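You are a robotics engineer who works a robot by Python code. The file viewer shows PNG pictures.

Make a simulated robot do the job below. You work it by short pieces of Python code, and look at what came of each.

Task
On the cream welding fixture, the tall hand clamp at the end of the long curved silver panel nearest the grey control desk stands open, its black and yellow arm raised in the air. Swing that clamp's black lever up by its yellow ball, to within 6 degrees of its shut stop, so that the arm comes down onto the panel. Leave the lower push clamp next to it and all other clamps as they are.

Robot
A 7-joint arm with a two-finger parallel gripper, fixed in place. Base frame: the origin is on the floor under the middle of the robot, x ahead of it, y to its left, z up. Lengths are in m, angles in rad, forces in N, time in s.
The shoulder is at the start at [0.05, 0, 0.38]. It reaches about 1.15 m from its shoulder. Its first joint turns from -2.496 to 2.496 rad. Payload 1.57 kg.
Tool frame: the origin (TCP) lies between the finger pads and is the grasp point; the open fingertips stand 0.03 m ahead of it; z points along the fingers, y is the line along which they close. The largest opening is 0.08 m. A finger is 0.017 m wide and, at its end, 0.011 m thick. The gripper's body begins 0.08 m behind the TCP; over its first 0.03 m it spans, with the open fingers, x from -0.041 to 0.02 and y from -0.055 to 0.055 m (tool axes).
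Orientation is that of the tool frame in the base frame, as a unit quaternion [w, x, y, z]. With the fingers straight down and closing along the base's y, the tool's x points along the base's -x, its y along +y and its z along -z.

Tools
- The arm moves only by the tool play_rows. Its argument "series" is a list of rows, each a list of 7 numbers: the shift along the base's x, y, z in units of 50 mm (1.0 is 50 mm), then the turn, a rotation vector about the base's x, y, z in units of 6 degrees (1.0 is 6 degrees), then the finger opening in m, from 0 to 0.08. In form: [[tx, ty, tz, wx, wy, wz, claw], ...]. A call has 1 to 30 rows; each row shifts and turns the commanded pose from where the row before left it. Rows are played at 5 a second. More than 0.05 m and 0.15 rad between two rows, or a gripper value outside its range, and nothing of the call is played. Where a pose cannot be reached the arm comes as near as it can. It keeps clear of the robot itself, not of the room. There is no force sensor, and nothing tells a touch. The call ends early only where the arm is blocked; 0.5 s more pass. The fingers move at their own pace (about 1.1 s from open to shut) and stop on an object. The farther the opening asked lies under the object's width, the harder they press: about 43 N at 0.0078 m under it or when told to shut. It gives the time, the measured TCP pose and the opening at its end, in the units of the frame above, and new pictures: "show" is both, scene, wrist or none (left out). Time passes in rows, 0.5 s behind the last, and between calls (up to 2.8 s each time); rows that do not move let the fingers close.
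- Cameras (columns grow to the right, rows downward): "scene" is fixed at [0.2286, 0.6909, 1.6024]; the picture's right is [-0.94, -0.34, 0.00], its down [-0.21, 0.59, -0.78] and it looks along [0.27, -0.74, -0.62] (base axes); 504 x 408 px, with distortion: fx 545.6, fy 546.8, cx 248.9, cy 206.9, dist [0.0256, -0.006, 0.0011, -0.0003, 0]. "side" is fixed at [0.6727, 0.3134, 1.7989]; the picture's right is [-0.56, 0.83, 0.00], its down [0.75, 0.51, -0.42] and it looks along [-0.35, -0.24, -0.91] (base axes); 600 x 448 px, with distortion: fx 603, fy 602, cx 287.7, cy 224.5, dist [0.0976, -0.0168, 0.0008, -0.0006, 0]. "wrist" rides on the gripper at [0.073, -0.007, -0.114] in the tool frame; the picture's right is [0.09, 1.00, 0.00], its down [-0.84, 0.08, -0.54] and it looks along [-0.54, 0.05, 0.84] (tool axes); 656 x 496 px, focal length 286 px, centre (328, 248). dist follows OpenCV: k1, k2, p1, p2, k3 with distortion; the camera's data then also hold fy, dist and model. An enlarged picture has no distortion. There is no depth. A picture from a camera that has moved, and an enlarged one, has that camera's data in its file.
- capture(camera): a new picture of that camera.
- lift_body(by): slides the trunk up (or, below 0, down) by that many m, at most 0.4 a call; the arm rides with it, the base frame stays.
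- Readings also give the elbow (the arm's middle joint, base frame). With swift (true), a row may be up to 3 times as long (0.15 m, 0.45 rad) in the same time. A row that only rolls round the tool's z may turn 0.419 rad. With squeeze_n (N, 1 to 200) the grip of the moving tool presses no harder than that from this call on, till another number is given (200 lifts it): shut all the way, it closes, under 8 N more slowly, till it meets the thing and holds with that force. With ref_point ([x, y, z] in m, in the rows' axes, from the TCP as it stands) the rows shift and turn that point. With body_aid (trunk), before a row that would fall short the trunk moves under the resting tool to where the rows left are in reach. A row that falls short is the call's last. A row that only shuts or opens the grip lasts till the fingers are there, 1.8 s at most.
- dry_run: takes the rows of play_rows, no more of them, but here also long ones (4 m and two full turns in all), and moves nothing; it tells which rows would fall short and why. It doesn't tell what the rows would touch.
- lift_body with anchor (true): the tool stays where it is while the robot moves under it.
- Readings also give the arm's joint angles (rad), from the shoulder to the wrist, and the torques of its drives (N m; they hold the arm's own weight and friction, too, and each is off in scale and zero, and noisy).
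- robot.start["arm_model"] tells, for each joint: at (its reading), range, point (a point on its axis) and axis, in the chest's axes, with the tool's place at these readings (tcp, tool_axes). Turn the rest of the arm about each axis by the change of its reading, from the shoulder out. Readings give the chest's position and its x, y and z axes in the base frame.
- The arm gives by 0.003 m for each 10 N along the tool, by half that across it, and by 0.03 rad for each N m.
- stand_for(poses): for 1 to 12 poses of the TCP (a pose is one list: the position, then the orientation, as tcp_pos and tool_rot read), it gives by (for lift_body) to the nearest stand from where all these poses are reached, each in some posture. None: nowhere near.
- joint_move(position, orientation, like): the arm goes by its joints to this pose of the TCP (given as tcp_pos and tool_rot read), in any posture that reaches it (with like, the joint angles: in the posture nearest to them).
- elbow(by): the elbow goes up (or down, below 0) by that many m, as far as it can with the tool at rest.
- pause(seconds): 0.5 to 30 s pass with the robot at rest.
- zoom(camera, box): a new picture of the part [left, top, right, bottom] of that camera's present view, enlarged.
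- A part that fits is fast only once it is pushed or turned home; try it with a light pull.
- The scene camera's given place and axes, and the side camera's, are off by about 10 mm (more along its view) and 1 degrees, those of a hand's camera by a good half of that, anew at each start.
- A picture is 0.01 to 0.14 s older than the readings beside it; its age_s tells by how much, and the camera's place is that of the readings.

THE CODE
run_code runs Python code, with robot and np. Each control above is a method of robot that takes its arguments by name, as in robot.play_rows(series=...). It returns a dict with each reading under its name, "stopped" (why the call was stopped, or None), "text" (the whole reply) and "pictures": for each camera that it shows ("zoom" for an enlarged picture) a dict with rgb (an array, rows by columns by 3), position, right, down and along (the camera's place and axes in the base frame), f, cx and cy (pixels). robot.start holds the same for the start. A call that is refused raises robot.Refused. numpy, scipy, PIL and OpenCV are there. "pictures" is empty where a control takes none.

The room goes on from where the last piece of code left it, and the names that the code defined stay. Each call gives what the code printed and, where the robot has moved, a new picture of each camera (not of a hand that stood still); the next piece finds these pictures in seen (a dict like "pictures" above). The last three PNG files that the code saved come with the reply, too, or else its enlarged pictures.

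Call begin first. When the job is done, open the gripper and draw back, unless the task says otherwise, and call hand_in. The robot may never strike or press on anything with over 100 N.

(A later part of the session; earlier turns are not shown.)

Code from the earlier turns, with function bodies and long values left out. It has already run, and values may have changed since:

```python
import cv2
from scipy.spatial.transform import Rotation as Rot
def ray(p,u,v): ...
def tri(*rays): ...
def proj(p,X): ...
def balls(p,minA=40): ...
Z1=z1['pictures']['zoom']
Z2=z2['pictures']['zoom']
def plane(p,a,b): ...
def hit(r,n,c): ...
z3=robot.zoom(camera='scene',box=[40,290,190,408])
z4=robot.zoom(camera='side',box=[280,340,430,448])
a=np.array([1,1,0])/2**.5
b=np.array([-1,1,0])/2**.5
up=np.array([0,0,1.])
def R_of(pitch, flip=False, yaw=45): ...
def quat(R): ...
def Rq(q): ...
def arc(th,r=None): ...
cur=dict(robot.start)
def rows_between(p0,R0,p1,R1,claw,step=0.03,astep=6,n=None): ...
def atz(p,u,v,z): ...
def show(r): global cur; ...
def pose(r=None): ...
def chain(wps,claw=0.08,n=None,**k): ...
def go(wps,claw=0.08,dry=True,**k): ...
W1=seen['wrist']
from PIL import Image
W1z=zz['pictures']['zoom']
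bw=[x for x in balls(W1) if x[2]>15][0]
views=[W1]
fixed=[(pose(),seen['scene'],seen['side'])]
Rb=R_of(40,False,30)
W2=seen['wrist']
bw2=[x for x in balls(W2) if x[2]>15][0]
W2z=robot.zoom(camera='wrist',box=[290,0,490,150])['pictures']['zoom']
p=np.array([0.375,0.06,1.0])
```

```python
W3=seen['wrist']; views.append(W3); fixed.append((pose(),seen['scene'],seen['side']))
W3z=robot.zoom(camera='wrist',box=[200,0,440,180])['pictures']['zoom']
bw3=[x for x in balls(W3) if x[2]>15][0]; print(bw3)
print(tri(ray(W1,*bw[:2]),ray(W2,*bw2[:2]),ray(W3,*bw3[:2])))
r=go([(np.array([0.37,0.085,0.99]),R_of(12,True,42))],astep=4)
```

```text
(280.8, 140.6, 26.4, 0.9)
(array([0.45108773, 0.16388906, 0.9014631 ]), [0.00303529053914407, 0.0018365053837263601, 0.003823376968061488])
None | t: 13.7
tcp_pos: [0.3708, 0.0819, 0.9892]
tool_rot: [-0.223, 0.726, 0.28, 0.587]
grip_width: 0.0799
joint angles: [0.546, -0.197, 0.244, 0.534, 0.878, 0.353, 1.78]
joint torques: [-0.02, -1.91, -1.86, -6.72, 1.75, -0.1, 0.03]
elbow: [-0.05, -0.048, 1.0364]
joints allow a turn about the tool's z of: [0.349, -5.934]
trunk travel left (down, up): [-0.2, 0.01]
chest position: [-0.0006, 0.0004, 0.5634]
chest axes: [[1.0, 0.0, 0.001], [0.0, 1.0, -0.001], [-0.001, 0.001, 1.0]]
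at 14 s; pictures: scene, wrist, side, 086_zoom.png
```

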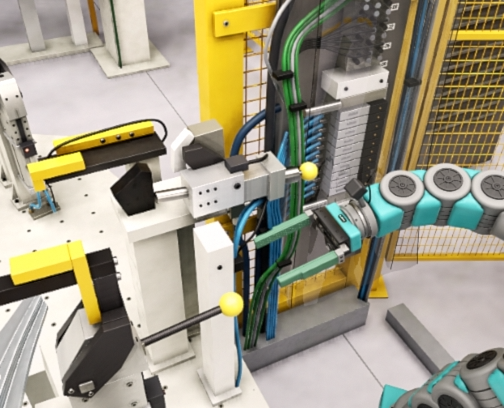

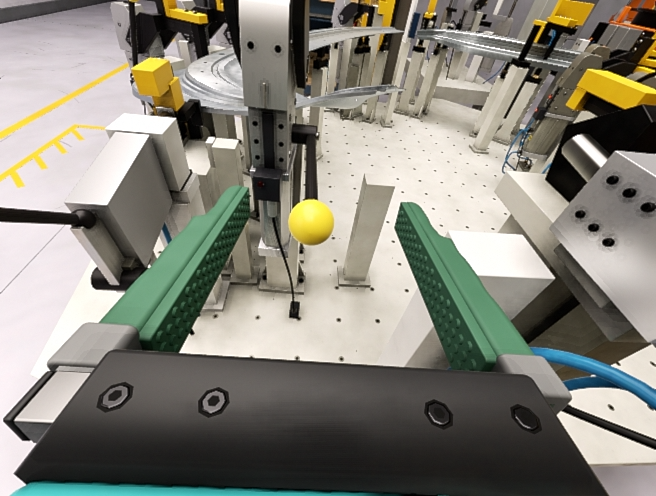

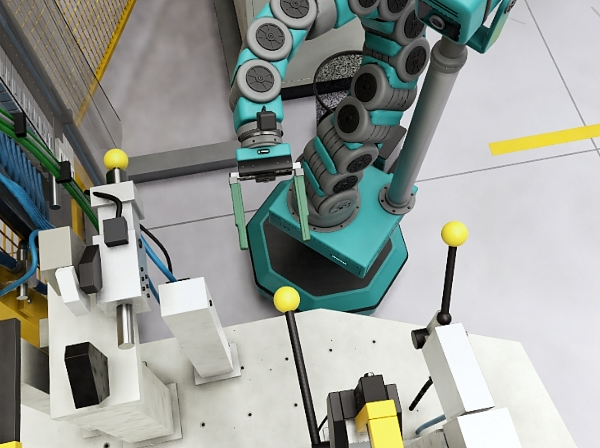

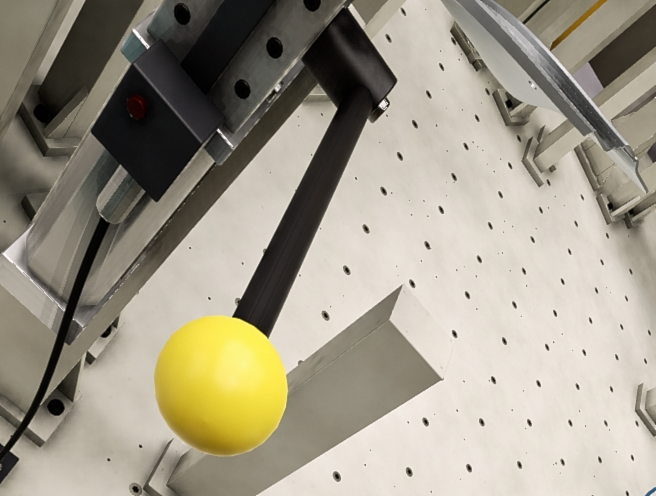

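```python
W4=seen['wrist']; views.append(W4); fixed.append((pose(),seen['scene'],seen['side']))
W4z=robot.zoom(camera='wrist',box=[200,100,400,250])['pictures']['zoom']
W4h=robot.zoom(camera='wrist',box=[200,0,400,150])['pictures']['zoom']
bw4=[x for x in balls(W4) if x[2]>15][0]; print(bw4)
print(tri(ray(W1,*bw[:2]),ray(W2,*bw2[:2]),ray(W3,*bw3[:2]),ray(W4,*bw4[:2])))
def sphere(p,seed=None,minA=100):
    # cone fit to ball outline: returns unit direction (base) and half angle
    hsv=cv2.cvtColor(p['rgb'],cv2.COLOR_RGB2HSV)
    m=((hsv[...,0]>20)&(hsv[...,0]<38)&(hsv[...,1]>70)&(hsv[...,2]>70)).astype(np.uint8)
    cs,_=cv2.findContours(m,cv2.RETR_EXTERNAL,cv2.CHAIN_APPROX_NONE)
    cs=[c for c in cs if cv2.contourArea(c)>minA]
    if seed is None: c=max(cs,key=cv2.contourArea)
    else: c=min(cs,key=lambda c:np.linalg.norm(c[:,0].mean(0)-seed))
    D=np.array([ray(p,*q)[1] for q in c[:,0].astype(float)])
    keep=np.ones(len(D),bool)
    for _ in range(6):
        w=np.linalg.lstsq(D[keep],np.ones(keep.sum()),rcond=None)[0]
        dd=w/np.linalg.norm(w); al=np.arccos(1/np.linalg.norm(w))
        e=(np.arccos(D@dd)-al)*p['f']; keep=e>-max(0.8,1.0*e[keep].std())
    return dd,al+0.5/p['f']
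for nm,p,s in [('W1',W1z,(222,124)),('W2',W2z,(135,308)),('W3',W3z,(220,385)),('W4',W4z,(365,400)),('sc',Z1,(448,195)),('sd',Z2,(114,181))]:
    dd,al=sphere(p,np.array(s)); print(nm,dd.round(4),np.degrees(al).round(2),(p['position']+dd*0.02/np.sin(al)).round(4),(p['position']+dd*0.021/np.sin(al)).round(4))
```

```text
(310.1, 221.7, 23.8, 0.93)
(array([0.44996714, 0.16446667, 0.90340467]), [0.003957471027687179, 0.0032512660315465237, 0.002987607464735323, 0.00471760197342316])
W1 [ 0.6713  0.6236 -0.4007] 4.5 [0.4339 0.1439 0.9148] [0.4425 0.1518 0.9097]
W2 [ 0.7158  0.3084 -0.6265] 4.71 [0.4312 0.1523 0.917 ] [0.4399 0.156  0.9094]
W3 [ 0.6182  0.3563 -0.7006] 4.51 [0.4322 0.1564 0.9203] [0.44   0.1609 0.9114]
W4 [ 0.5591  0.5222 -0.644 ] 4.59 [0.4344 0.1523 0.924 ] [0.4414 0.1589 0.9159]
sc [ 0.2539 -0.6102 -0.7504] 1.3 [0.4528 0.1521 0.9398] [0.464  0.1251 0.9067]
sd [-0.254  -0.1741 -0.9514] 1.25 [0.4392 0.1533 0.9242] [0.4275 0.1453 0.8804]
at 14 s; pictures: 090_zoom.png, 091_zoom.png
```

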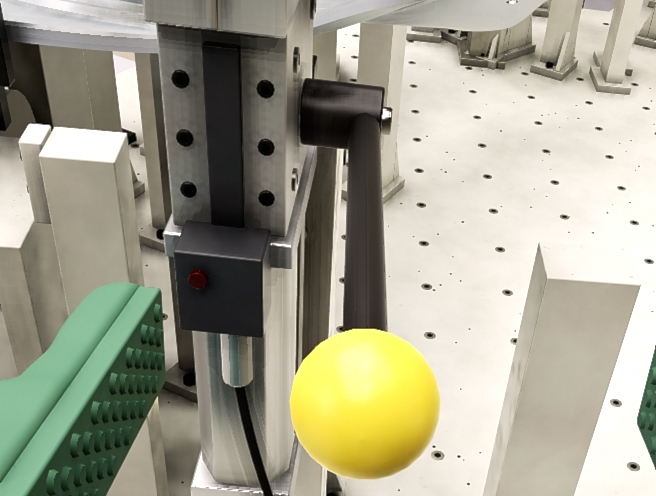

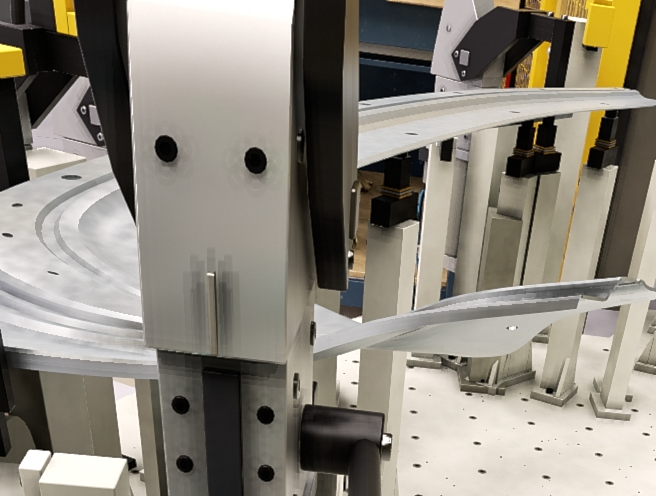

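```python
from scipy.optimize import least_squares
def crop(p,c,h=30,s=8):
    im=Image.fromarray(p['rgb']).crop((c[0]-h,c[1]-h,c[0]+h,c[1]+h)).resize((2*h*s,2*h*s),Image.BICUBIC);return im
# fingertip check
pT,RT=pose()
for x in [-0.0085,0,0.0085]:
    print(x,[proj(W4,pT+RT@np.array([x,y,0.03])).round(1) for y in (-0.04,0.04)])
print([proj(W4,pT+RT@np.array([0,0,0])).round(1)])
Wf=robot.zoom(camera='wrist',box=[200,150,460,346])['pictures']['zoom']
SCf=robot.zoom(camera='scene',box=[190,190,340,320])['pictures']['zoom']
SDf=robot.zoom(camera='side',box=[150,170,350,320])['pictures']['zoom']
```

```text
-0.0085 [array([256.3, 225.7]), array([393.1, 236.8])]
0 [array([255.6, 212.4]), array([396.3, 224.1])]
0.0085 [array([254.9, 198.2]), array([399.6, 210.6])]
[array([326.4, 246.8])]
at 14 s; pictures: 092_zoom.png, 093_zoom.png, 094_zoom.png
```

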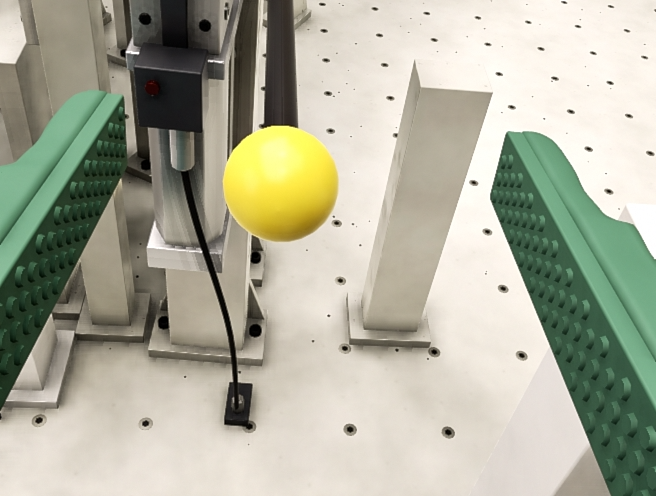

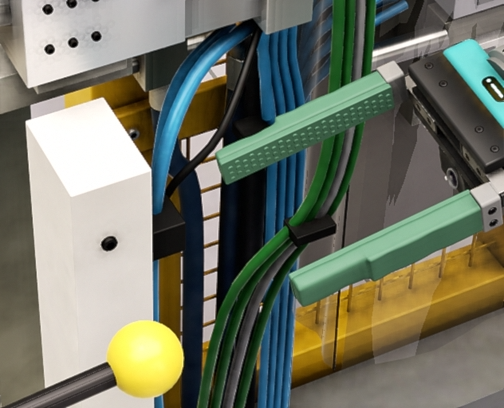

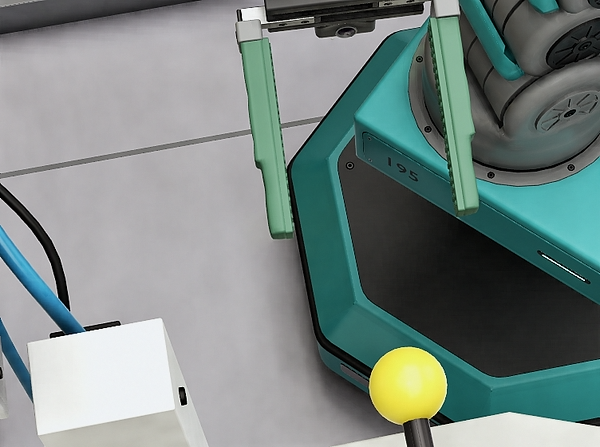

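```python
def ncoord(p,u,v):
    o,d=ray(p,u,v); c=np.array([d@p['right'],d@p['down'],d@p['along']]); return c/np.linalg.norm(c)
def camR(p):
    M=np.column_stack([p['right'],p['down'],p['along']]); return Rot.from_matrix(M).as_matrix()
rot=lambda x,y:(655-x,495-y)
obs=[] # (camtype, pic, name or xyz, dir in cam, sigma rad)
def add(ct,p,nm,uv,s=1.5): obs.append((ct,p,nm,ncoord(p,*uv),np.hypot(s/p['f'],0.0022 if ct=='w' else 0.001)))
sph=[]
def addball(ct,p,nm,seed):
    dd,al=sphere(p,np.array(seed)); c=np.array([dd@p['right'],dd@p['down'],dd@p['along']]); obs.append((ct,p,nm,c/np.linalg.norm(c),0.0025 if ct=='w' else 0.001)); sph.append((ct,p,nm,al))
for ct,p,s in [('w',W1z,(222,124)),('w',W2z,(135,308)),('w',W3z,(220,385)),('w',W4z,(365,400)),('sc',SCf,(145,358)),('sd',SDf,(408,385))]: addball(ct,p,'ball',s)
add('w',W1z,'led',rot(335,367));add('w',W3z,'led',(135,107));add('w',W4z,'led',(197,280))
add('w',W2z,'bolt',(477,160));add('w',W3z,'bolt',(384,106));add('w',W4z,'bolt',(387,121))
for nm,u1,u2,u3,u4 in [('pFL',(529,378),(291,346),(389,320),(543,280)),('pFR',(584,380),(288,450),(444,380),(641,285)),('pBL',(525,366),(332,323),(403,285),(539,243))]:
    add('w',W1z,nm,rot(*u1),2.5);add('w',W2z,nm,u2,2);add('w',W3z,nm,u3,2);add('w',W4z,nm,u4,2)
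add('w',W1z,'hRB',rot(377,322));add('w',W3z,'hRB',(242,89));add('w',W4z,'hRB',(266,198))
add('w',W1z,'hLB',rot(333,321));add('w',W3z,'hLB',(181,14));add('w',W4z,'hLB',(188,189))
add('w',W3z,'hRM',(275,48));add('w',W4z,'hRM',(266,147));add('w',W2z,'hRM',(451,1),3)
add('w',W1,'phole',(244.5,111),1);add('w',W2,'phole',(292,219),1);add('w',W3,'phole',(335,253),1);add('sc',SCf,'phole',(110,243));add('sd',SDf,'phole',(183,396))
# tall post top corners: A near-left (facing robot/left), B near-right, C far-left
add('w',W1,'tA',(217.5,145.5),1);add('w',W2,'tA',(306,253),1);add('w',W3,'tA',(362,270),1);add('w',W4,'tA',(479,277),1);add('sc',SCf,'tA',(150,167));add('sd',SDf,'tA',(161,319))
add('w',W1,'tB',(139.5,148),1);add('w',W2,'tB',(313,298),1);add('w',W3,'tB',(405,303),1);add('w',W4,'tB',(555,277),1);add('sc',SCf,'tB',(103,98));add('sd',SDf,'tB',(29,343))
add('w',W1,'tC',(247,172.5),1);add('w',W2,'tC',(341,223),1);add('w',W3,'tC',(375,228),1);add('w',W4,'tC',(448,231),1);add('sc',SCf,'tC',(71,197))
ft=lambda x,y:pT+RT@np.array([x,y,0.03])
add('w',Wf,ft(0.0085,-0.04),(124,96),3);add('w',Wf,ft(0.0085,0.04),(506,132),3);add('w',Wf,ft(-0.0085,-0.04),(125,171),3);add('w',Wf,ft(-0.0085,0.04),(491,199),3)
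add('sc',SCf,ft(0.0085,0.04),(218,155),3);add('sc',SCf,ft(-0.0085,0.04),(225,184),3);add('sc',SCf,ft(0.0085,-0.04),(289,275),3)
add('sd',SDf,ft(0.0085,0.04),(292,236),3);add('sd',SDf,ft(0.0085,-0.04),(457,214),3)
def runBA():
    global names,sol,E,X,Rball
    names=sorted({o[2] for o in obs if isinstance(o[2],str)})
    X0=[tri(*[(np.array(o[1]['position']),camR(o[1])@o[3]) for o in obs if isinstance(o[2],str) and o[2]==n])[0] for n in names]
    def unpack(x): return {c:x[6*i:6*i+6] for i,c in enumerate(['w','sc','sd'])},dict(zip(names,x[19:].reshape(-1,3))),x[18]
    def res(x):
        E,X,Rb=unpack(x); out=[]
        for ct,p,nm,c,s in obs:
            R=camR(p); o=p['position']+R@E[ct][:3]; R=R@Rot.from_rotvec(E[ct][3:]).as_matrix()
            v=R.T@((X[nm] if isinstance(nm,str) else nm)-o); v/=np.linalg.norm(v); out+=list((v-c)/s)
        for ct,p,nm,al in sph:
            o=p['position']+camR(p)@E[ct][:3]; out.append((Rb/np.linalg.norm(X[nm]-o)/np.sin(al)-1)/0.015)
        out+=list(E['w'][:3]/0.005)+list(E['w'][3:]/0.01)
        for c in ['sc','sd']: out+=list(E[c][:3]/[0.008,0.008,0.015])+list(E[c][3:]/0.015)
        return np.array(out)
    sol=least_squares(res,np.r_[np.zeros(18),0.02,np.ravel(X0)],loss='soft_l1',x_scale=0.01)
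    E,X,Rball=unpack(sol.x)
    C=np.linalg.inv(sol.jac.T@sol.jac); sg=np.sqrt(np.diag(C))
    for c in E: print(c,(E[c][:3]*1000).round(1),np.degrees(E[c][3:]).round(2))
    print('R',Rball,'cost',sol.cost)
    for i,n in enumerate(names): print(n,X[n].round(4),(sg[19+3*i:22+3*i]*1000).round(1))
    rr=np.linalg.norm(res(sol.x)[:3*len(obs)].reshape(-1,3),axis=1)
    print([(i,o[0],o[2] if isinstance(o[2],str) else 'tip',round(e,1)) for i,(o,e) in enumerate(zip(obs,rr)) if e>2])
runBA()
def fix(p,ct='w'):
    q=dict(p); R=camR(p); q['position']=p['position']+R@E[ct][:3]; R=R@Rot.from_rotvec(E[ct][3:]).as_matrix()
    q['right'],q['down'],q['along']=R.T; return q
```

```text
w [0.4 4.4 6.5] [ 0.03  0.57 -0.23]
sc [ 6.7  2.8 22.4] [-1.05  0.85  0.56]
sd [-0.4 -2.   8. ] [ 0.15 -0.04  0.2 ]
R 0.019695864099709158 cost 37.62009077731597
ball [0.4348 0.148  0.9196] [1. 1. 1.]
bolt [0.5906 0.2902 0.9038] [10.3  8.4  5.7]
hLB [0.5056 0.3191 0.8841] [5.4 7.3 4.3]
hRB [0.527  0.2957 0.884 ] [5.9 6.7 4.3]
hRM [0.5227 0.2906 0.9089] [7.9 8.5 5.6]
led [0.4904 0.2956 0.8594] [4.8 6.4 4.6]
pBL [0.7516 0.3009 0.7806] [19.6 11.1 11.8]
pFL [0.7037 0.2636 0.7927] [15.6  8.5 10.1]
pFR [0.7622 0.2309 0.7823] [19.2  7.9 11.4]
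phole [0.4947 0.046  0.8824] [1.7 0.8 1.7]
tA [0.477  0.0251 0.9269] [1.6 0.8 1.3]
tB [ 0.5241 -0.0224  0.9273] [2.2 1.2 1.6]
tC [0.5114 0.0598 0.927 ] [2.2 0.8 1.5]
[(2, 'w', 'ball', np.float64(2.5)), (40, 'w', 'tA', np.float64(2.7)), (41, 'w', 'tA', np.float64(6.1)), (51, 'w', 'tC', np.float64(2.4)), (59, 'sc', 'tip', np.float64(2.5))]
at 14 s; pictures: none, as the robot has not moved
```

```python
r=go([(np.array([0.39,0.11,1.05]),R_of(5,True,44)),(np.array([0.455,0.165,1.07]),R_of(0,True,45))],step=0.02,astep=4)
W5=robot.capture(camera='wrist')['pictures']['wrist']
print(proj(fix(W5),X['bolt']),proj(fix(W5),X['ball']))
```

```text
None | t: 16.0
tcp_pos: [0.4586, 0.1686, 1.0705]
tool_rot: [-0.27, 0.654, 0.272, 0.653]
grip_width: 0.0799
joint angles: [-0.044, -0.138, 0.169, 0.489, 1.187, 0.208, 1.662]
joint torques: [-0.21, -4.01, -1.15, -6.28, 1.17, 0.46, -0.01]
elbow: [0.0452, -0.0736, 1.0616]
joints allow a turn about the tool's z of: [1.396, -6.283]
trunk travel left (down, up): [-0.2, 0.01]
chest position: [-0.0002, 0.0003, 0.5634]
chest axes: [[1.0, 0.0, 0.0003], [0.0, 1.0, -0.0008], [-0.0003, 0.0008, 1.0]]
[318.01771715 276.44578205] [296.45541583 461.02158736]
at 16 s; pictures: scene, wrist, side
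```

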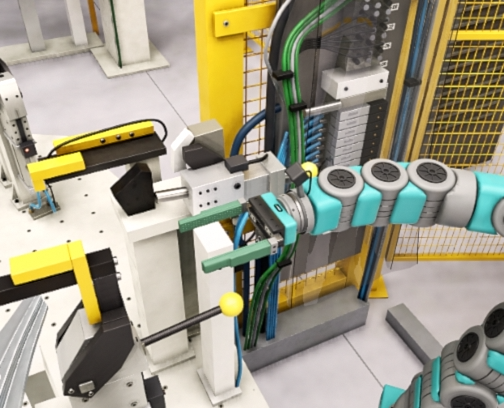

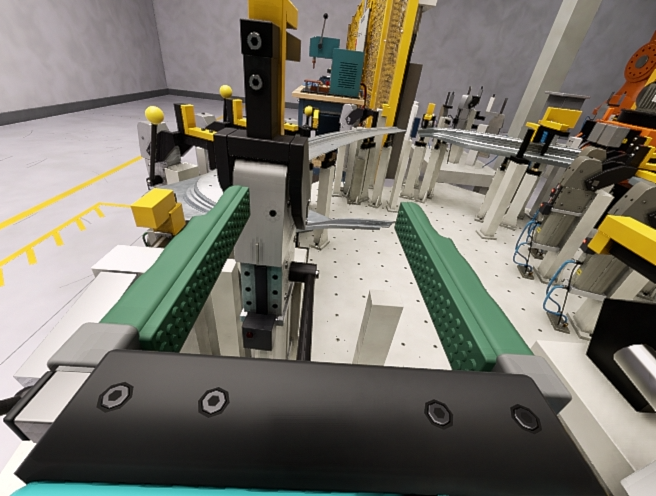

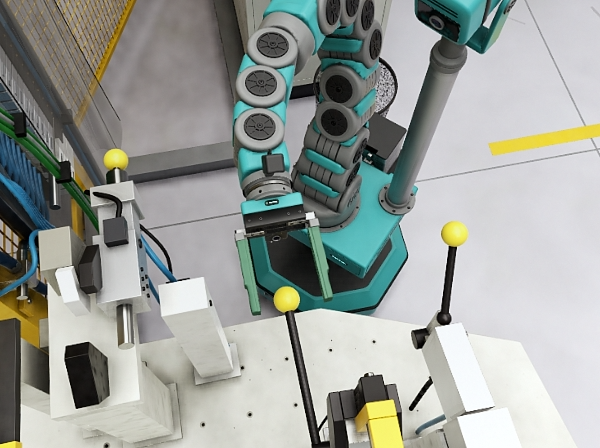

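```python
W5z=robot.zoom(camera='wrist',box=[220,230,380,351])['pictures']['zoom']
W5h=robot.zoom(camera='wrist',box=[120,0,440,242])['pictures']['zoom']
SD5=robot.zoom(camera='side',box=[220,270,460,448])['pictures']['zoom']
p5,R5=pose()
```

```text
at 16 s; pictures: 099_zoom.png, 100_zoom.png, 101_zoom.png
```

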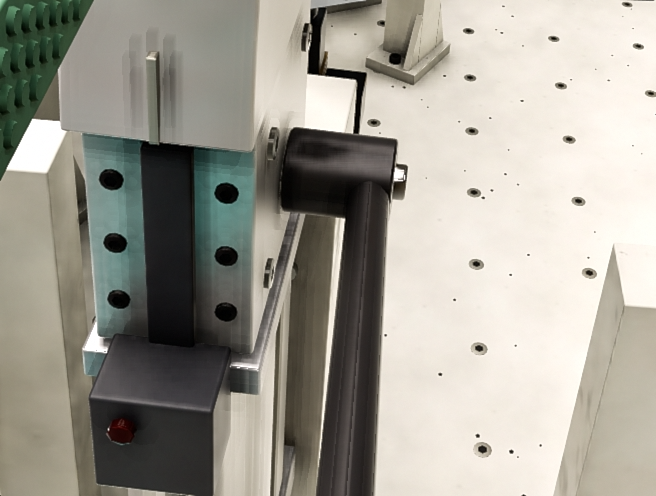

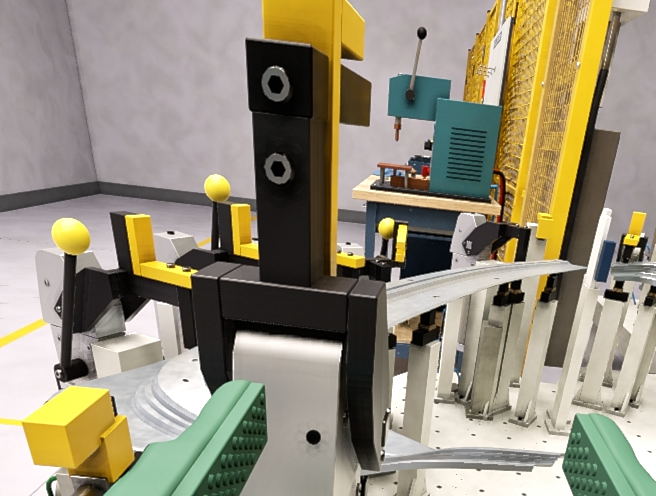

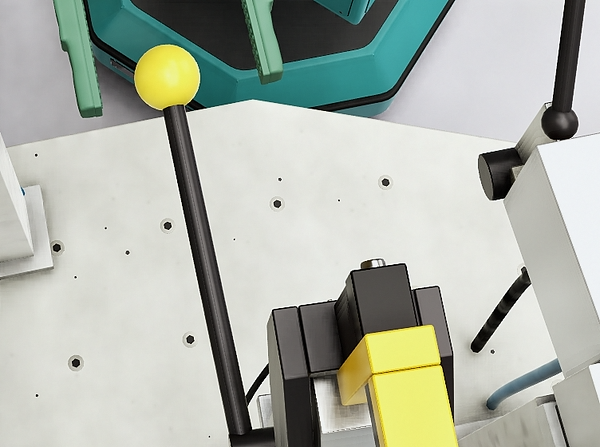

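```python
obs[:]=[o for i,o in enumerate(obs) if i not in (41,)]
for nm,uv in [('bolt',(401,181)),('hRB',(226,312)),('hRM',(226,256)),('hLB',(119,299)),('led',(120,431)),('pBL',(613,244)),('pFL',(624,306))]: add('w',W5z,nm,uv,2)
add('w',W5h,'b1',(277,84));add('sd',SD5,'b1',(373,262),2);add('sc',Z1,'b1',(225,110),2)
add('w',W5h,'yR',(377,297));add('sd',SD5,'yR',(272,309))
add('w',W5h,'yL',(194,276));add('sd',SD5,'yL',(440,287));add('sc',Z1,'yL',(246,219))
add('w',W5h,'aR',(312,43));add('sd',SD5,'aR',(351,270));add('sc',Z1,'aR',(210,85))
add('w',W5h,'aL',(247,39));add('sd',SD5,'aL',(406,264));add('sc',Z1,'aL',(216,98))
add('w',W5z,'root',(368,197),4);add('sd',SD5,'root',(239,431),3);add('w',W4z,'root',(364,123),3);add('w',W3z,'root',(358,97),3);add('w',W2z,'root',(475,133),4)
add('sd',SD5,p5+R5@np.array([0.0085,0.04,0.03]),(101,113),3);add('sd',SD5,p5+R5@np.array([0.0085,-0.04,0.03]),(261,80),3)
runBA()
B0=X['ball'].copy()
for n in ['root','bolt']:
    d=X[n]-B0; print(n,np.linalg.norm(d),np.degrees(np.arctan2(d[1],d[0])),np.degrees(np.arcsin(d[2]/np.linalg.norm(d))))
for m,n in [('yL','yR'),('hLB','hRB'),('aL','aR'),('tA','tB')]:
    d=X[m]-X[n]; print(m,n,np.linalg.norm(d),np.degrees(np.arctan2(d[1],d[0]))-90)
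for n in names: print(n,np.round([(X[n]-B0)@a,(X[n]-B0)@b,X[n][2]],4))
```

```text
w [0.3 5.2 5.1] [ 0.15  0.62 -0.29]
sc [3.  4.2 9.9] [-0.87  1.07  0.37]
sd [-4.5 -2.6 10. ] [0.07 0.24 0.59]
R 0.019827728292632952 cost 47.49003289288788
aL [0.5119 0.3178 1.1568] [1.2 1.9 1.2]
aR [0.5261 0.3006 1.1567] [1.3 1.7 1.1]
b1 [0.5153 0.3064 1.144 ] [1.3 1.8 1.1]
ball [0.435  0.1483 0.9192] [0.9 0.8 0.8]
bolt [0.5964 0.2957 0.901 ] [3.8 3.1 2.7]
hLB [0.5079 0.323  0.8821] [2.3 3.  2.4]
hRB [0.529  0.2986 0.8824] [2.5 2.7 2.3]
hRM [0.5286 0.2977 0.905 ] [2.7 3.  2.6]
led [0.4924 0.2993 0.857 ] [2.2 2.7 2.5]
pBL [0.7643 0.3086 0.7733] [8.1 4.7 5.7]
pFL [0.7301 0.2774 0.7763] [7.5 4.1 5.5]
pFR [0.7741 0.2359 0.7757] [17.7  7.1 10.6]
phole [0.4946 0.0458 0.8824] [1.4 0.8 1.4]
root [0.5784 0.2924 0.9049] [2.1 2.  1.9]
tA [0.4767 0.0254 0.9273] [1.3 0.7 1.2]
tB [ 0.5238 -0.0228  0.928 ] [1.6 1.  1.2]
tC [0.5122 0.0595 0.9268] [1.9 0.8 1.3]
yL [0.4933 0.3368 1.0768] [1.1 2.1 1.5]
yR [0.5432 0.2786 1.0767] [1.4 1.6 1. ]
[(2, 'w', 'ball', np.float64(2.7)), (40, 'w', 'tA', np.float64(2.1)), (50, 'w', 'tC', np.float64(2.7)), (57, 'w', 'tip', np.float64(2.3)), (58, 'sc', 'tip', np.float64(2.6)), (72, 'sc', 'b1', np.float64(2.3)), (77, 'sc', 'yL', np.float64(3.2)), (80, 'sc', 'aR', np.float64(3.2)), (83, 'sc', 'aL', np.float64(2.9))]
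root 0.20382545507213734 45.15006754450939 -4.030534035906699
bolt 0.2193648306771688 42.39877800721416 -4.752988782754957
yL yR 0.07668067636741364 40.587583319302354
hLB hRB 0.03225927331946289 40.799701206043125
aL aR 0.022241666635595438 39.68781168766699
tA tB 0.06737410126261831 44.3273292728656
aL [0.1742 0.0655 1.1568]
aR [0.1721 0.0433 1.1567]
b1 [0.1686 0.055  1.144 ]
ball [0.     0.     0.9192]
bolt [ 0.2184 -0.0099  0.901 ]
hLB [0.1751 0.072  0.8821]
hRB [0.1728 0.0398 0.8824]
hRM [0.1719 0.0395 0.905 ]
led [0.1474 0.0661 0.857 ]
pBL [ 0.3462 -0.1195  0.7733]
pFL [ 0.3    -0.1174  0.7763]
pFR [ 0.3018 -0.1778  0.7757]
phole [-0.0303 -0.1146  0.8824]
root [2.033e-01 5.000e-04 9.049e-01]
tA [-0.0574 -0.1164  0.9273]
tB [-0.0582 -0.1837  0.928 ]
tC [-0.0082 -0.1174  0.9268]
yL [0.1745 0.0921 1.0768]
yR [0.1686 0.0156 1.0767]
at 16 s; pictures: none, as the robot has not moved
```

```python
def yaw_edge(p,ct,u1,u2):
    q=fix(p,ct); n,c=plane(q,u1,u2); d=np.cross(n,up); 
    y=np.degrees(np.arctan2(d[1],d[0])); return round(y%90,1)
Z4=z4['pictures']['zoom']
print('side yoke',yaw_edge(Z4,'sd',(194,221),(463,183)),'arm',yaw_edge(Z4,'sd',(322,159),(409,148)),'yellow',yaw_edge(Z4,'sd',(344,261),(452,246)),yaw_edge(Z4,'sd',(357,324),(465,309)),'hub',yaw_edge(Z4,'sd',(163,413),(197,408)))
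print('W5 holes',yaw_edge(W5z,'w',(111,179),(227,193)),yaw_edge(W5z,'w',(119,299),(226,312)),'body',yaw_edge(W5z,'w',(62,129),(253,150)),'hub',yaw_edge(W5z,'w',(292,128),(396,139)))
print('W4',yaw_edge(W4z,'w',(180,78),(266,89)),yaw_edge(W4z,'w',(188,189),(266,198)))
Z3=z3['pictures']['zoom']
print('scene yoke',yaw_edge(Z3,'sc',(278,62),(301,124)))
print('table holes side',yaw_edge(SD5,'sd',(57,247),(385,182)),yaw_edge(SD5,'sd',(75,363),(190,340)))
# lever line from planes
pl=[plane(fix(SD5,'sd'),(175,108),(239,428)),plane(fix(Z1,'sc'),(428,205),(278,269)),plane(fix(W2z),(215,272),(470,133)),plane(fix(W3z),(253,325),(356,102)),plane(fix(W4z),(365,328),(364,125)),plane(fix(W5z),(347,494),(367,205))]
N=np.array([n for n,c in pl]); d=np.linalg.svd(N)[2][-1]; d*=np.sign(d[0]); print('lever',d,np.degrees(np.arctan2(d[1],d[0])),np.degrees(np.arcsin(d[2])),np.degrees(N@d).round(2))
# the other shut clamp's lever
Image.fromarray(W5h['rgb']).crop((0,190,260,420)).resize((1040,920),Image.LANCZOS).save('other.png')
```

```text
side yoke 41.2 arm 40.4 yellow 41.0 40.9 hub 41.3
W5 holes 41.4 41.3 body 42.4 hub 42.8
W4 39.9 40.8
scene yoke 43.7
table holes side 44.6 44.3
lever [ 0.70345918  0.70600063 -0.08190414] 45.10331198268906 -4.698024339718335 [-0.57 -0.36  0.03  0.54  0.06  0.26]
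at 16 s; pictures: other.png
```

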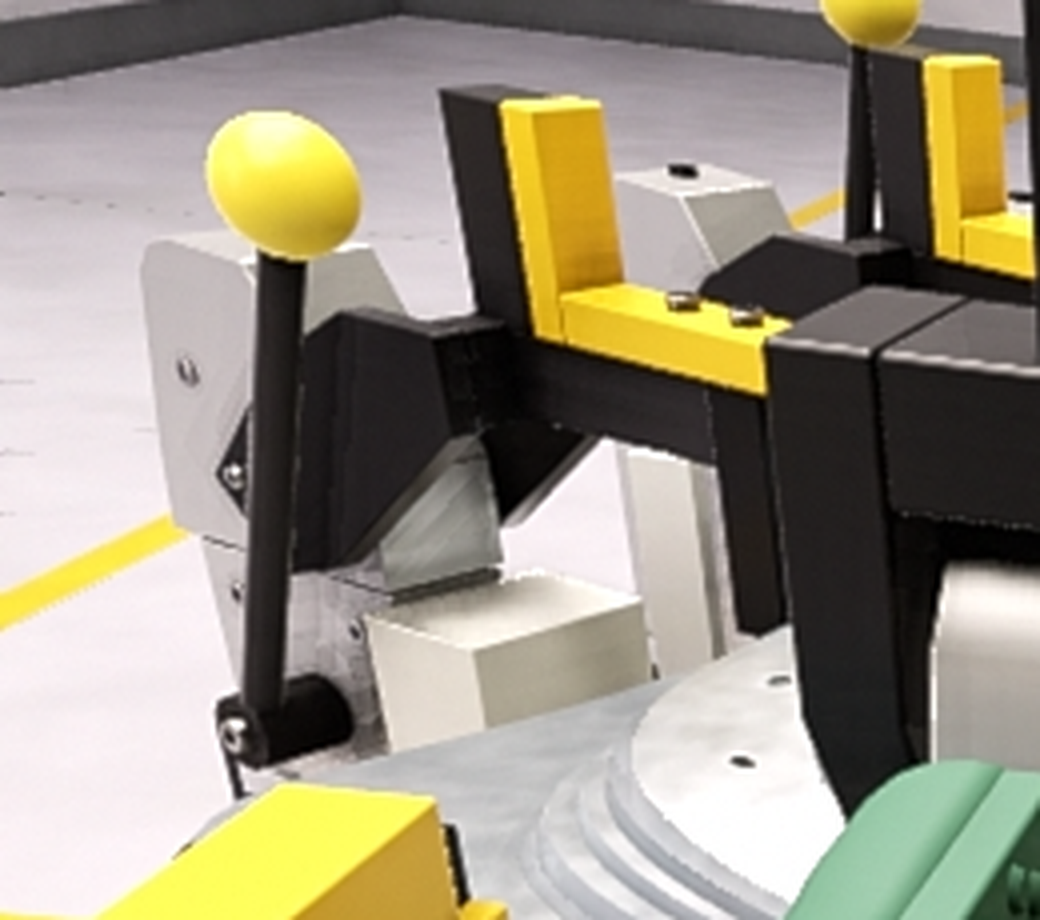

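```python
yaw=41.2
a=np.array([np.cos(np.radians(yaw)),np.sin(np.radians(yaw)),0]); b=np.cross(up,a)
hub=X['bolt']; root=X['root']
print('bolt',(hub-B0)@a,(hub-B0)@b,hub[2]-B0[2]); print('root',(root-B0)@a,(root-B0)@b,root[2]-B0[2])
for n in ['yR','yL','aR','aL','hRB','tA','tC']: print(n,np.round([(X[n]-B0)@a,(X[n]-B0)@b,X[n][2]],4))
q5=fix(W5h)
dd,al=sphere(q5,np.array((71,236)),50); Bo=q5['position']+dd*0.02/np.sin(al); print('other ball by size',Bo)
Bo2,e=tri(ray(fix(W1z),*rot(158,143)),(q5['position'],dd)); print(Bo2,e)
print('arm dir',yaw_edge(W5h,'w',(141,273),(191,288)))
n_,c_=plane(q5,(141,273),(191,288)); ao=np.cross(n_,up); ao/=np.linalg.norm(ao); ao*=np.sign(ao@q5['right']); print(ao,np.degrees(np.arctan2(ao[1],ao[0])))
for dy in [-10,-5,0,5,10]:
  aa=Rot.from_rotvec([0,0,np.radians(dy)]).apply(ao); bo=np.cross(up,aa)
  for B in [Bo,Bo2]:
    H=hit(ray(q5,59,374),bo,bo@B+0.005); d=B-H; print(dy,np.linalg.norm(d).round(3),np.degrees(np.arctan2(d[2],-d@aa)).round(1),H.round(3))
```

```text
bolt 0.21856262754915348 0.004573570896671614 -0.01817661206292498
root 0.20283834318368413 0.0140062143659551 -0.014326500933471764
yR [0.1672 0.0268 1.0767]
yL [0.168  0.1035 1.0768]
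aR [0.1689 0.0546 1.1567]
aL [0.1695 0.0769 1.1568]
hRB [0.1698 0.0512 0.8824]
tA [-0.0495 -0.1199  0.9273]
tC [-4.000e-04 -1.177e-01  9.268e-01]
other ball by size [0.62396587 0.91156969 0.98860762]
[0.62172229 0.91540305 0.98969509] [0.0036234487189307865, 0.003623448718930657]
arm dir 13.8
[ 0.23922333 -0.97096457 -0.        ] -76.15929506271475
-10 0.278 126.8 [0.618 1.078 0.766]
-10 0.271 125.2 [0.616 1.072 0.768]
-5 0.247 122.0 [0.609 1.042 0.779]
-5 0.242 120.5 [0.608 1.037 0.781]
0 0.228 118.4 [0.603 1.018 0.788]
0 0.225 116.9 [0.602 1.015 0.789]
5 0.215 115.5 [0.599 1.001 0.795]
5 0.213 114.1 [0.598 0.999 0.795]
10 0.206 113.3 [0.596 0.988 0.8  ]
10 0.205 111.9 [0.595 0.987 0.8  ]
at 16 s; pictures: none, as the robot has not moved
```

```python
print('head top',tri(ray(fix(Z4,'sd'),273,419),ray(fix(Z3,'sc'),131,70)))
Hc=tri(ray(fix(Z4,'sd'),273,419),ray(fix(Z3,'sc'),131,70))[0]; print((Hc-B0)@a,(Hc-B0)@b)
Pv=B0+0.2175*a-0.0172*up; L=np.hypot(0.2175,0.0172); th0=np.degrees(np.arctan2(0.0172,0.2175)); print(Pv,L,th0)
def pitch_at(th): return 6+(20-6)*np.clip((th-th0)/(105-th0),0,1)
Rg=R_of(6,True,45)
wps=[(np.array([0.385,0.098,1.03]),R_of(6,True,45)),(B0-0.07*Rg[:,2],Rg)]
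print(robot.dry_run(series=chain(wps+[(B0,Rg)]+[(arc(t),R_of(pitch_at(t),True,45)) for t in range(10,131,10)],n=1))['text'])
r=go(wps,step=0.015,astep=3)
```

```text
head top (array([0.57333637, 0.325049  , 1.05217471]), [0.0008783319858049981, 0.0008783319858051149])
0.22053450038860095 0.0418628862044316
[0.59862781 0.29155195 0.90200537] 0.21817903198978586 4.521566717998962
every row is in reach
None | t: 19.4
tcp_pos: [0.3834, 0.0995, 0.9264]
tool_rot: [-0.257, 0.686, 0.285, 0.619]
grip_width: 0.0799
joint angles: [0.689, -0.18, 0.447, 0.625, 0.81, 0.264, 1.499]
joint torques: [-0.16, -2.77, 0.62, -3.26, 1.47, -0.25, 0.03]
elbow: [-0.0304, -0.1048, 0.9839]
joints allow a turn about the tool's z of: [0.524, -4.887]
trunk travel left (down, up): [-0.2, 0.01]
chest position: [-0.0004, 0.0003, 0.5635]
chest axes: [[1.0, 0.0, 0.0008], [0.0, 1.0, -0.0008], [-0.0008, 0.0008, 1.0]]
at 19 s; pictures: scene, wrist, side
```

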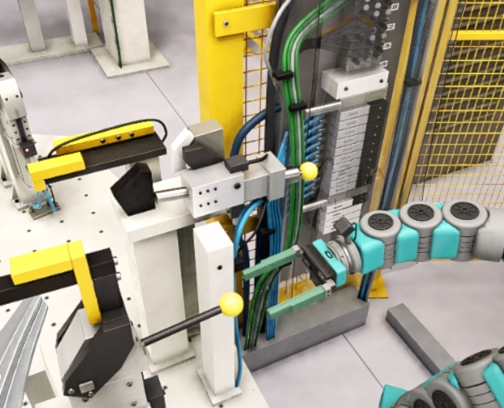

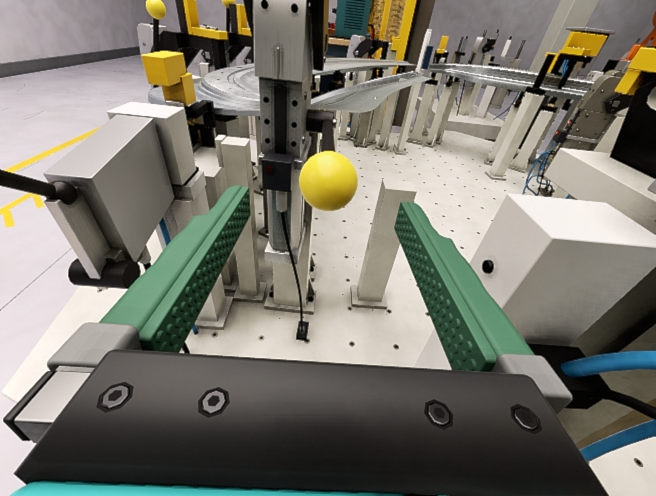

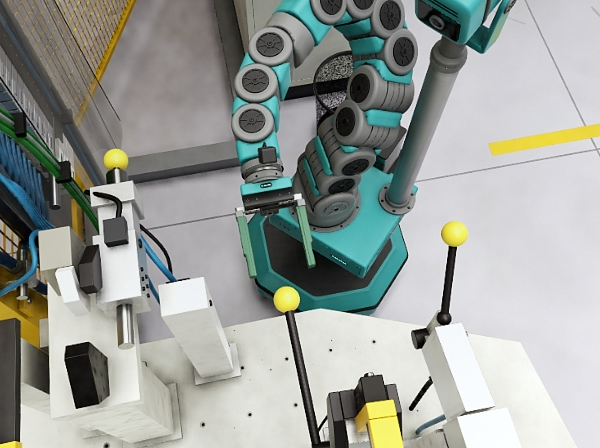

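```python
def ball_tool(box=None,guess=None):
    p,R=pose()
    w=robot.capture(camera='wrist')['pictures']['wrist']
    q=fix(w); u=proj(q,guess if guess is not None else p)
    dd,al=sphere(q,u,400); B=q['position']+dd*0.0198/np.sin(al)
    return B,R.T@(B-p),w
B,bt,w=ball_tool(guess=B0); print(B.round(4),bt.round(4),(B-B0).round(4))
r=go([(B0,Rg)],step=0.01,astep=3)
B,bt,w=ball_tool(guess=B0); print(B.round(4),bt.round(4),(B-B0).round(4))
```

```text
[0.4322 0.1489 0.9199] [ 0.0006 -0.0004  0.0697] [-0.0028  0.0007  0.0007]
None | t: 21.6
tcp_pos: [0.434, 0.1453, 0.9202]
tool_rot: [-0.256, 0.688, 0.284, 0.617]
grip_width: 0.0799
joint angles: [0.248, -0.154, 0.459, 0.614, 0.848, 0.12, 1.45]
joint torques: [0.42, -4.41, -0.36, -4.49, 0.63, 0.0, -0.02]
elbow: [0.0447, -0.1427, 0.9783]
joints allow a turn about the tool's z of: [1.745, -5.411]
trunk travel left (down, up): [-0.2, 0.01]
chest position: [-0.0002, 0.0002, 0.5635]
chest axes: [[1.0, 0.0, 0.0004], [0.0, 1.0, -0.0006], [-0.0004, 0.0006, 1.0]]
[0.4361 0.1511 0.9201] [ 0.0005 -0.0026  0.0056] [0.0011 0.0028 0.0009]
at 22 s; pictures: scene, wrist, side
```

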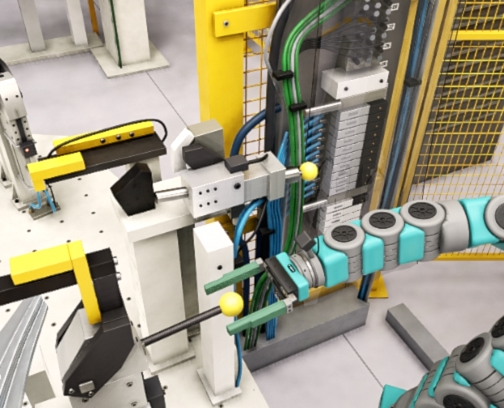

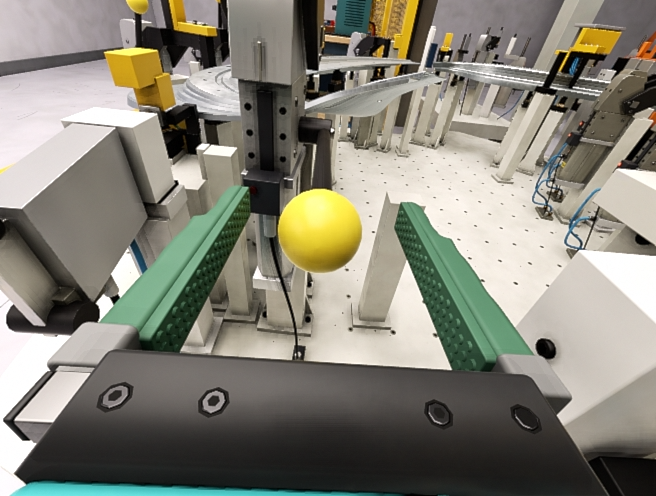

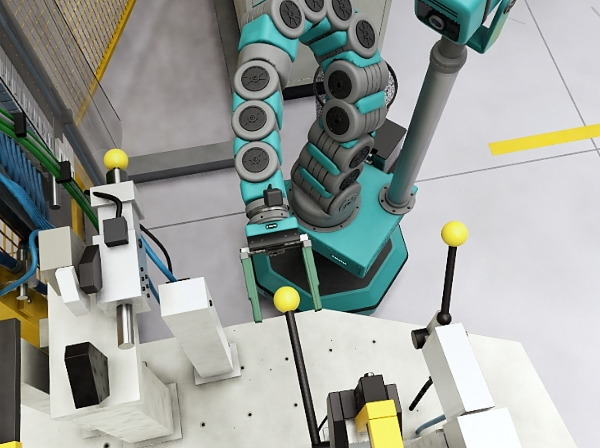

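```python
def pitch_at(th): return 12+(20-12)*np.clip((th-th0)/(100-th0),0,1)
Rg=R_of(12,True,45)
r=go([(np.array([0.436,0.150,0.920]),Rg)],step=0.003,astep=1.5)
B,bt,w=ball_tool(guess=B0); print(B.round(4),bt.round(4),(B-B0).round(4))
```

```text
None | t: 22.9
tcp_pos: [0.4359, 0.1517, 0.9193]
tool_rot: [-0.24, 0.717, 0.296, 0.584]
grip_width: 0.0799
joint angles: [0.138, -0.161, 0.316, 0.588, 0.906, 0.159, 1.581]
joint torques: [0.28, -4.33, -0.3, -5.18, 0.81, 0.03, -0.04]
elbow: [0.0374, -0.1085, 1.0129]
joints allow a turn about the tool's z of: [1.571, -5.934]
trunk travel left (down, up): [-0.2, 0.01]
chest position: [-0.0002, 0.0003, 0.5634]
chest axes: [[1.0, 0.0, 0.0004], [0.0, 1.0, -0.0007], [-0.0004, 0.0007, 1.0]]
[0.4358 0.1519 0.9172] [-0.002  -0.0002  0.0005] [ 0.0008  0.0036 -0.002 ]
at 23 s; pictures: scene, wrist, side
```

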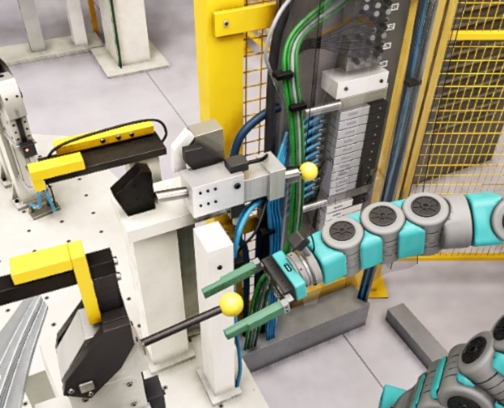

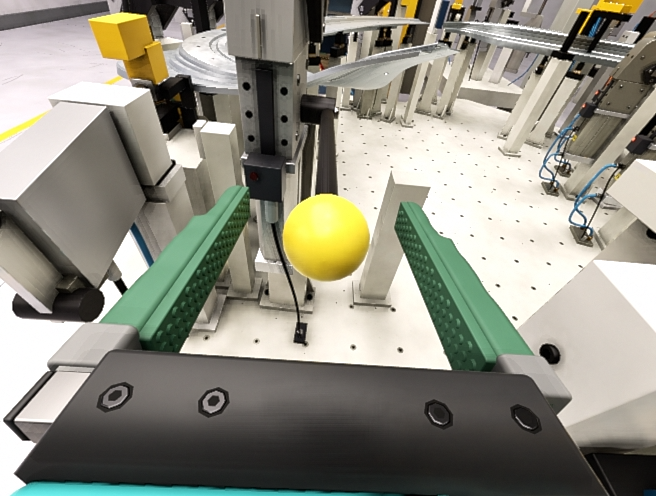

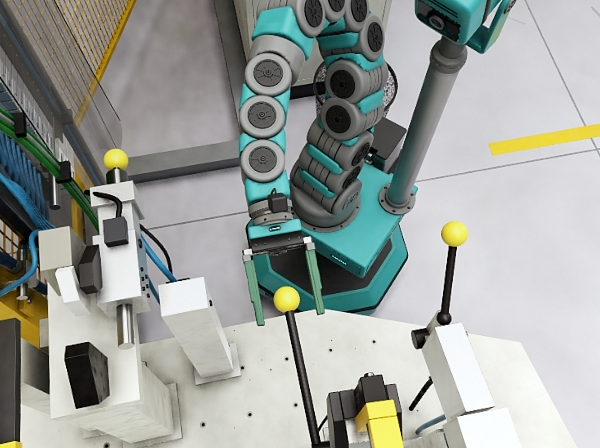

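```python
r=robot.play_rows(series=[[0,0,0,0,0,0,0.0]]*3,squeeze_n=35); show(r)
r=robot.pause(seconds=0.7); show(r)
G0,RG0=pose()
Wg=robot.zoom(camera='wrist',box=[240,160,420,296])['pictures']['zoom']
SCg=robot.zoom(camera='scene',box=[180,250,310,355])['pictures']['zoom']
B,bt,w=ball_tool(); print(B.round(4),bt.round(4))
```

```text
None | t: 25.1
tcp_pos: [0.4369, 0.1494, 0.9201]
tool_rot: [-0.24, 0.717, 0.294, 0.585]
grip_width: 0.0395
joint angles: [0.143, -0.161, 0.318, 0.588, 0.904, 0.159, 1.581]
joint torques: [-1.34, -4.81, -0.6, -0.06, 0.78, 1.1, 0.05]
elbow: [0.0374, -0.1085, 1.0129]
joints allow a turn about the tool's z of: [1.571, -5.934]
trunk travel left (down, up): [-0.2, 0.01]
chest position: [-0.0002, 0.0001, 0.5635]
chest axes: [[1.0, 0.0, 0.0003], [0.0, 1.0, -0.0004], [-0.0003, 0.0004, 1.0]]
None | t: 25.8
tcp_pos: [0.4368, 0.1493, 0.9201]
tool_rot: [-0.24, 0.717, 0.294, 0.585]
grip_width: 0.0395
joint angles: [0.143, -0.161, 0.318, 0.588, 0.904, 0.159, 1.581]
joint torques: [-1.77, -4.83, -0.63, 0.33, 0.77, 1.51, 0.02]
elbow: [0.0369, -0.1077, 1.0115]
trunk travel left (down, up): [-0.2, 0.01]
chest position: [-0.0002, 0.0001, 0.5635]
chest axes: [[1.0, 0.0, 0.0003], [0.0, 1.0, -0.0003], [-0.0003, 0.0003, 1.0]]
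[0.4358 0.1507 0.9202] [ 0.0001 -0.0017  0.0003]
at 26 s; pictures: scene, wrist, side, 117_zoom.png, 118_zoom.png
```

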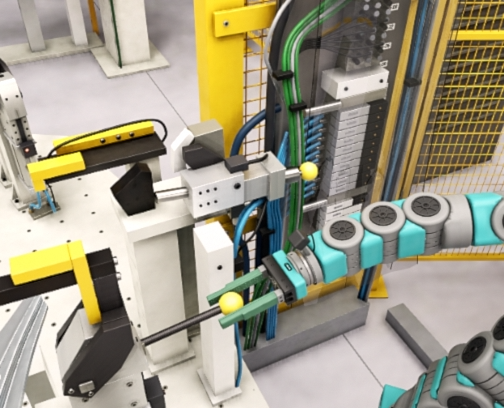

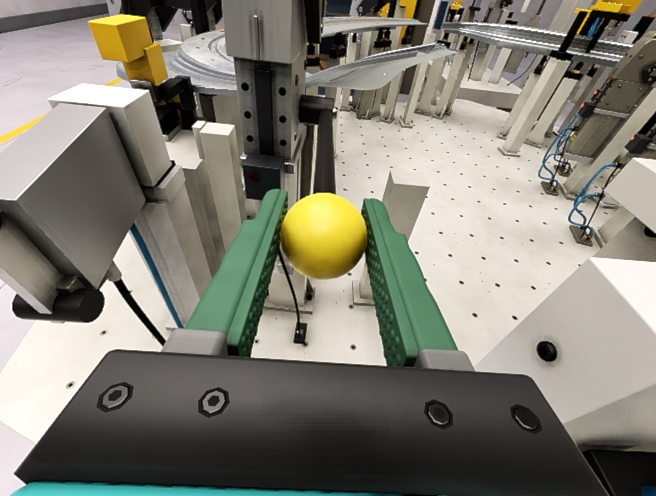

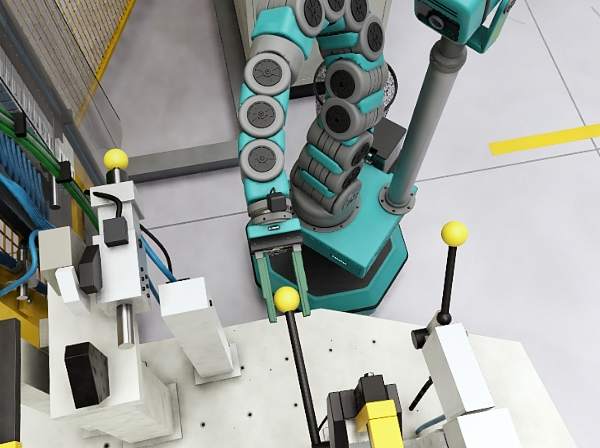

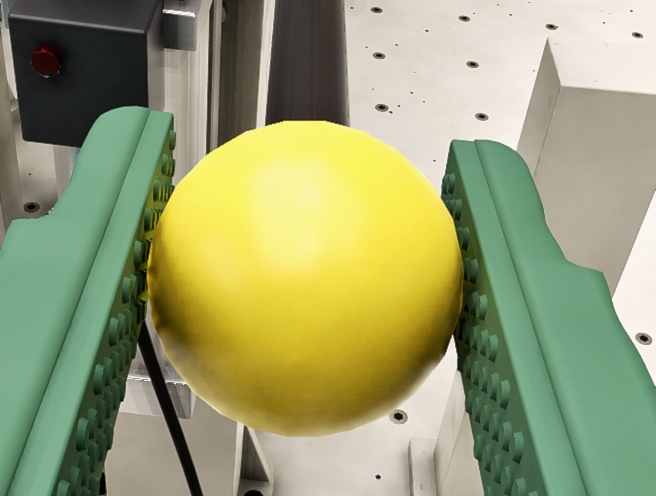

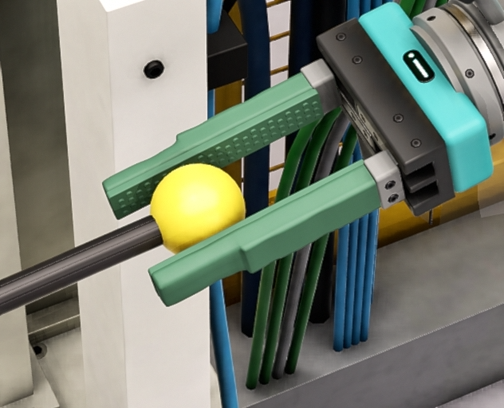

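```python
def nudge(d,n=2):
    r=robot.play_rows(series=[[*map(float,np.array(d)/n/0.05),0,0,0,0.0]]*n); show(r); return r
nudge([0.0012,-0.0020,0.0006])
G0,RG0=pose()
Pg=G0+0.2175*a-0.0172*up
def arcg(t): t=np.radians(t); return Pg+L*(-a*np.cos(t)+up*np.sin(t))
th=th0; log=[]
def swing(t1,step=2.0):
    global th
    n=max(1,int(np.ceil(abs(t1-th)/step))); ts=np.linspace(th,t1,n+1); rows=[]
    for u,v in zip(ts[:-1],ts[1:]):
        rows+=rows_between(arcg(u),R_of(pitch_at(u),True,45),arcg(v),R_of(pitch_at(v),True,45),0.0,n=1)
    t=robot.dry_run(series=rows)['text']
    if 'every row' not in t: print('DRY',t); return
    r=robot.play_rows(series=rows); th=t1
    global cur; cur=r
    status(r)
def status(r):
    p,R=pose(r); e=p-arcg(th); t=np.radians(th); rad=-a*np.cos(t)+up*np.sin(t); tan=a*np.sin(t)+up*np.cos(t)
    B,bt,w=ball_tool(); d=p-Pg; dB=B-Pg
    print('stopped',r['stopped'],'cmd %.1f tcp-angle %.1f ball-angle %.1f'%(th,np.degrees(np.arctan2(d[2],-d@a)),np.degrees(np.arctan2(dB[2],-dB@a))),'err rad/tan/lat mm',np.round([e@rad*1e3,e@tan*1e3,e@b*1e3],1),'ball in tool',(bt*1e3).round(1),'w',r['grip_width'])
    print('   q',r['joint angles'],'tau',r['joint torques'],'rot err',np.degrees(Rot.from_matrix(R@R_of(pitch_at(th),True,45).T).as_rotvec()).round(1))
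    log.append((th,p,R,B,r['joint angles'],r['joint torques'],w))
swing(10); swing(20)
```

```text
None | t: 26.4
tcp_pos: [0.4367, 0.1492, 0.9201]
tool_rot: [-0.241, 0.717, 0.295, 0.584]
grip_width: 0.0395
joint angles: [0.147, -0.159, 0.316, 0.586, 0.904, 0.161, 1.583]
joint torques: [0.51, -5.72, -0.07, -13.86, 1.42, -4.3, 0.05]
elbow: [0.0389, -0.1053, 1.0106]
joints allow a turn about the tool's z of: [1.571, -5.934]
trunk travel left (down, up): [-0.2, 0.01]
chest position: [-0.0004, 0.0004, 0.5634]
chest axes: [[1.0, 0.0002, 0.0006], [-0.0002, 1.0, -0.0008], [-0.0006, 0.0008, 1.0]]
stopped None cmd 10.0 tcp-angle 9.3 ball-angle 9.7 err rad/tan/lat mm [-1.9 -2.8  0.3] ball in tool [ 1.8 -1.8 -0.5] w 0.0395
   q [0.106, -0.159, 0.258, 0.564, 0.934, 0.188, 1.653] tau [0.85, -9.02, 0.42, -24.05, 2.17, -4.62, -0.06] rot err [ 0.4 -0.1 -0. ]
stopped None cmd 20.0 tcp-angle 19.5 ball-angle 19.4 err rad/tan/lat mm [-1.5 -1.9  1.2] ball in tool [-0.3  0.9 -1.2] w 0.0395
   q [0.061, -0.148, 0.159, 0.522, 0.981, 0.237, 1.782] tau [1.86, -7.03, -0.01, -24.87, 2.06, -6.81, -0.22] rot err [0.2 0.4 0.1]
at 29 s; pictures: scene, wrist, side
```

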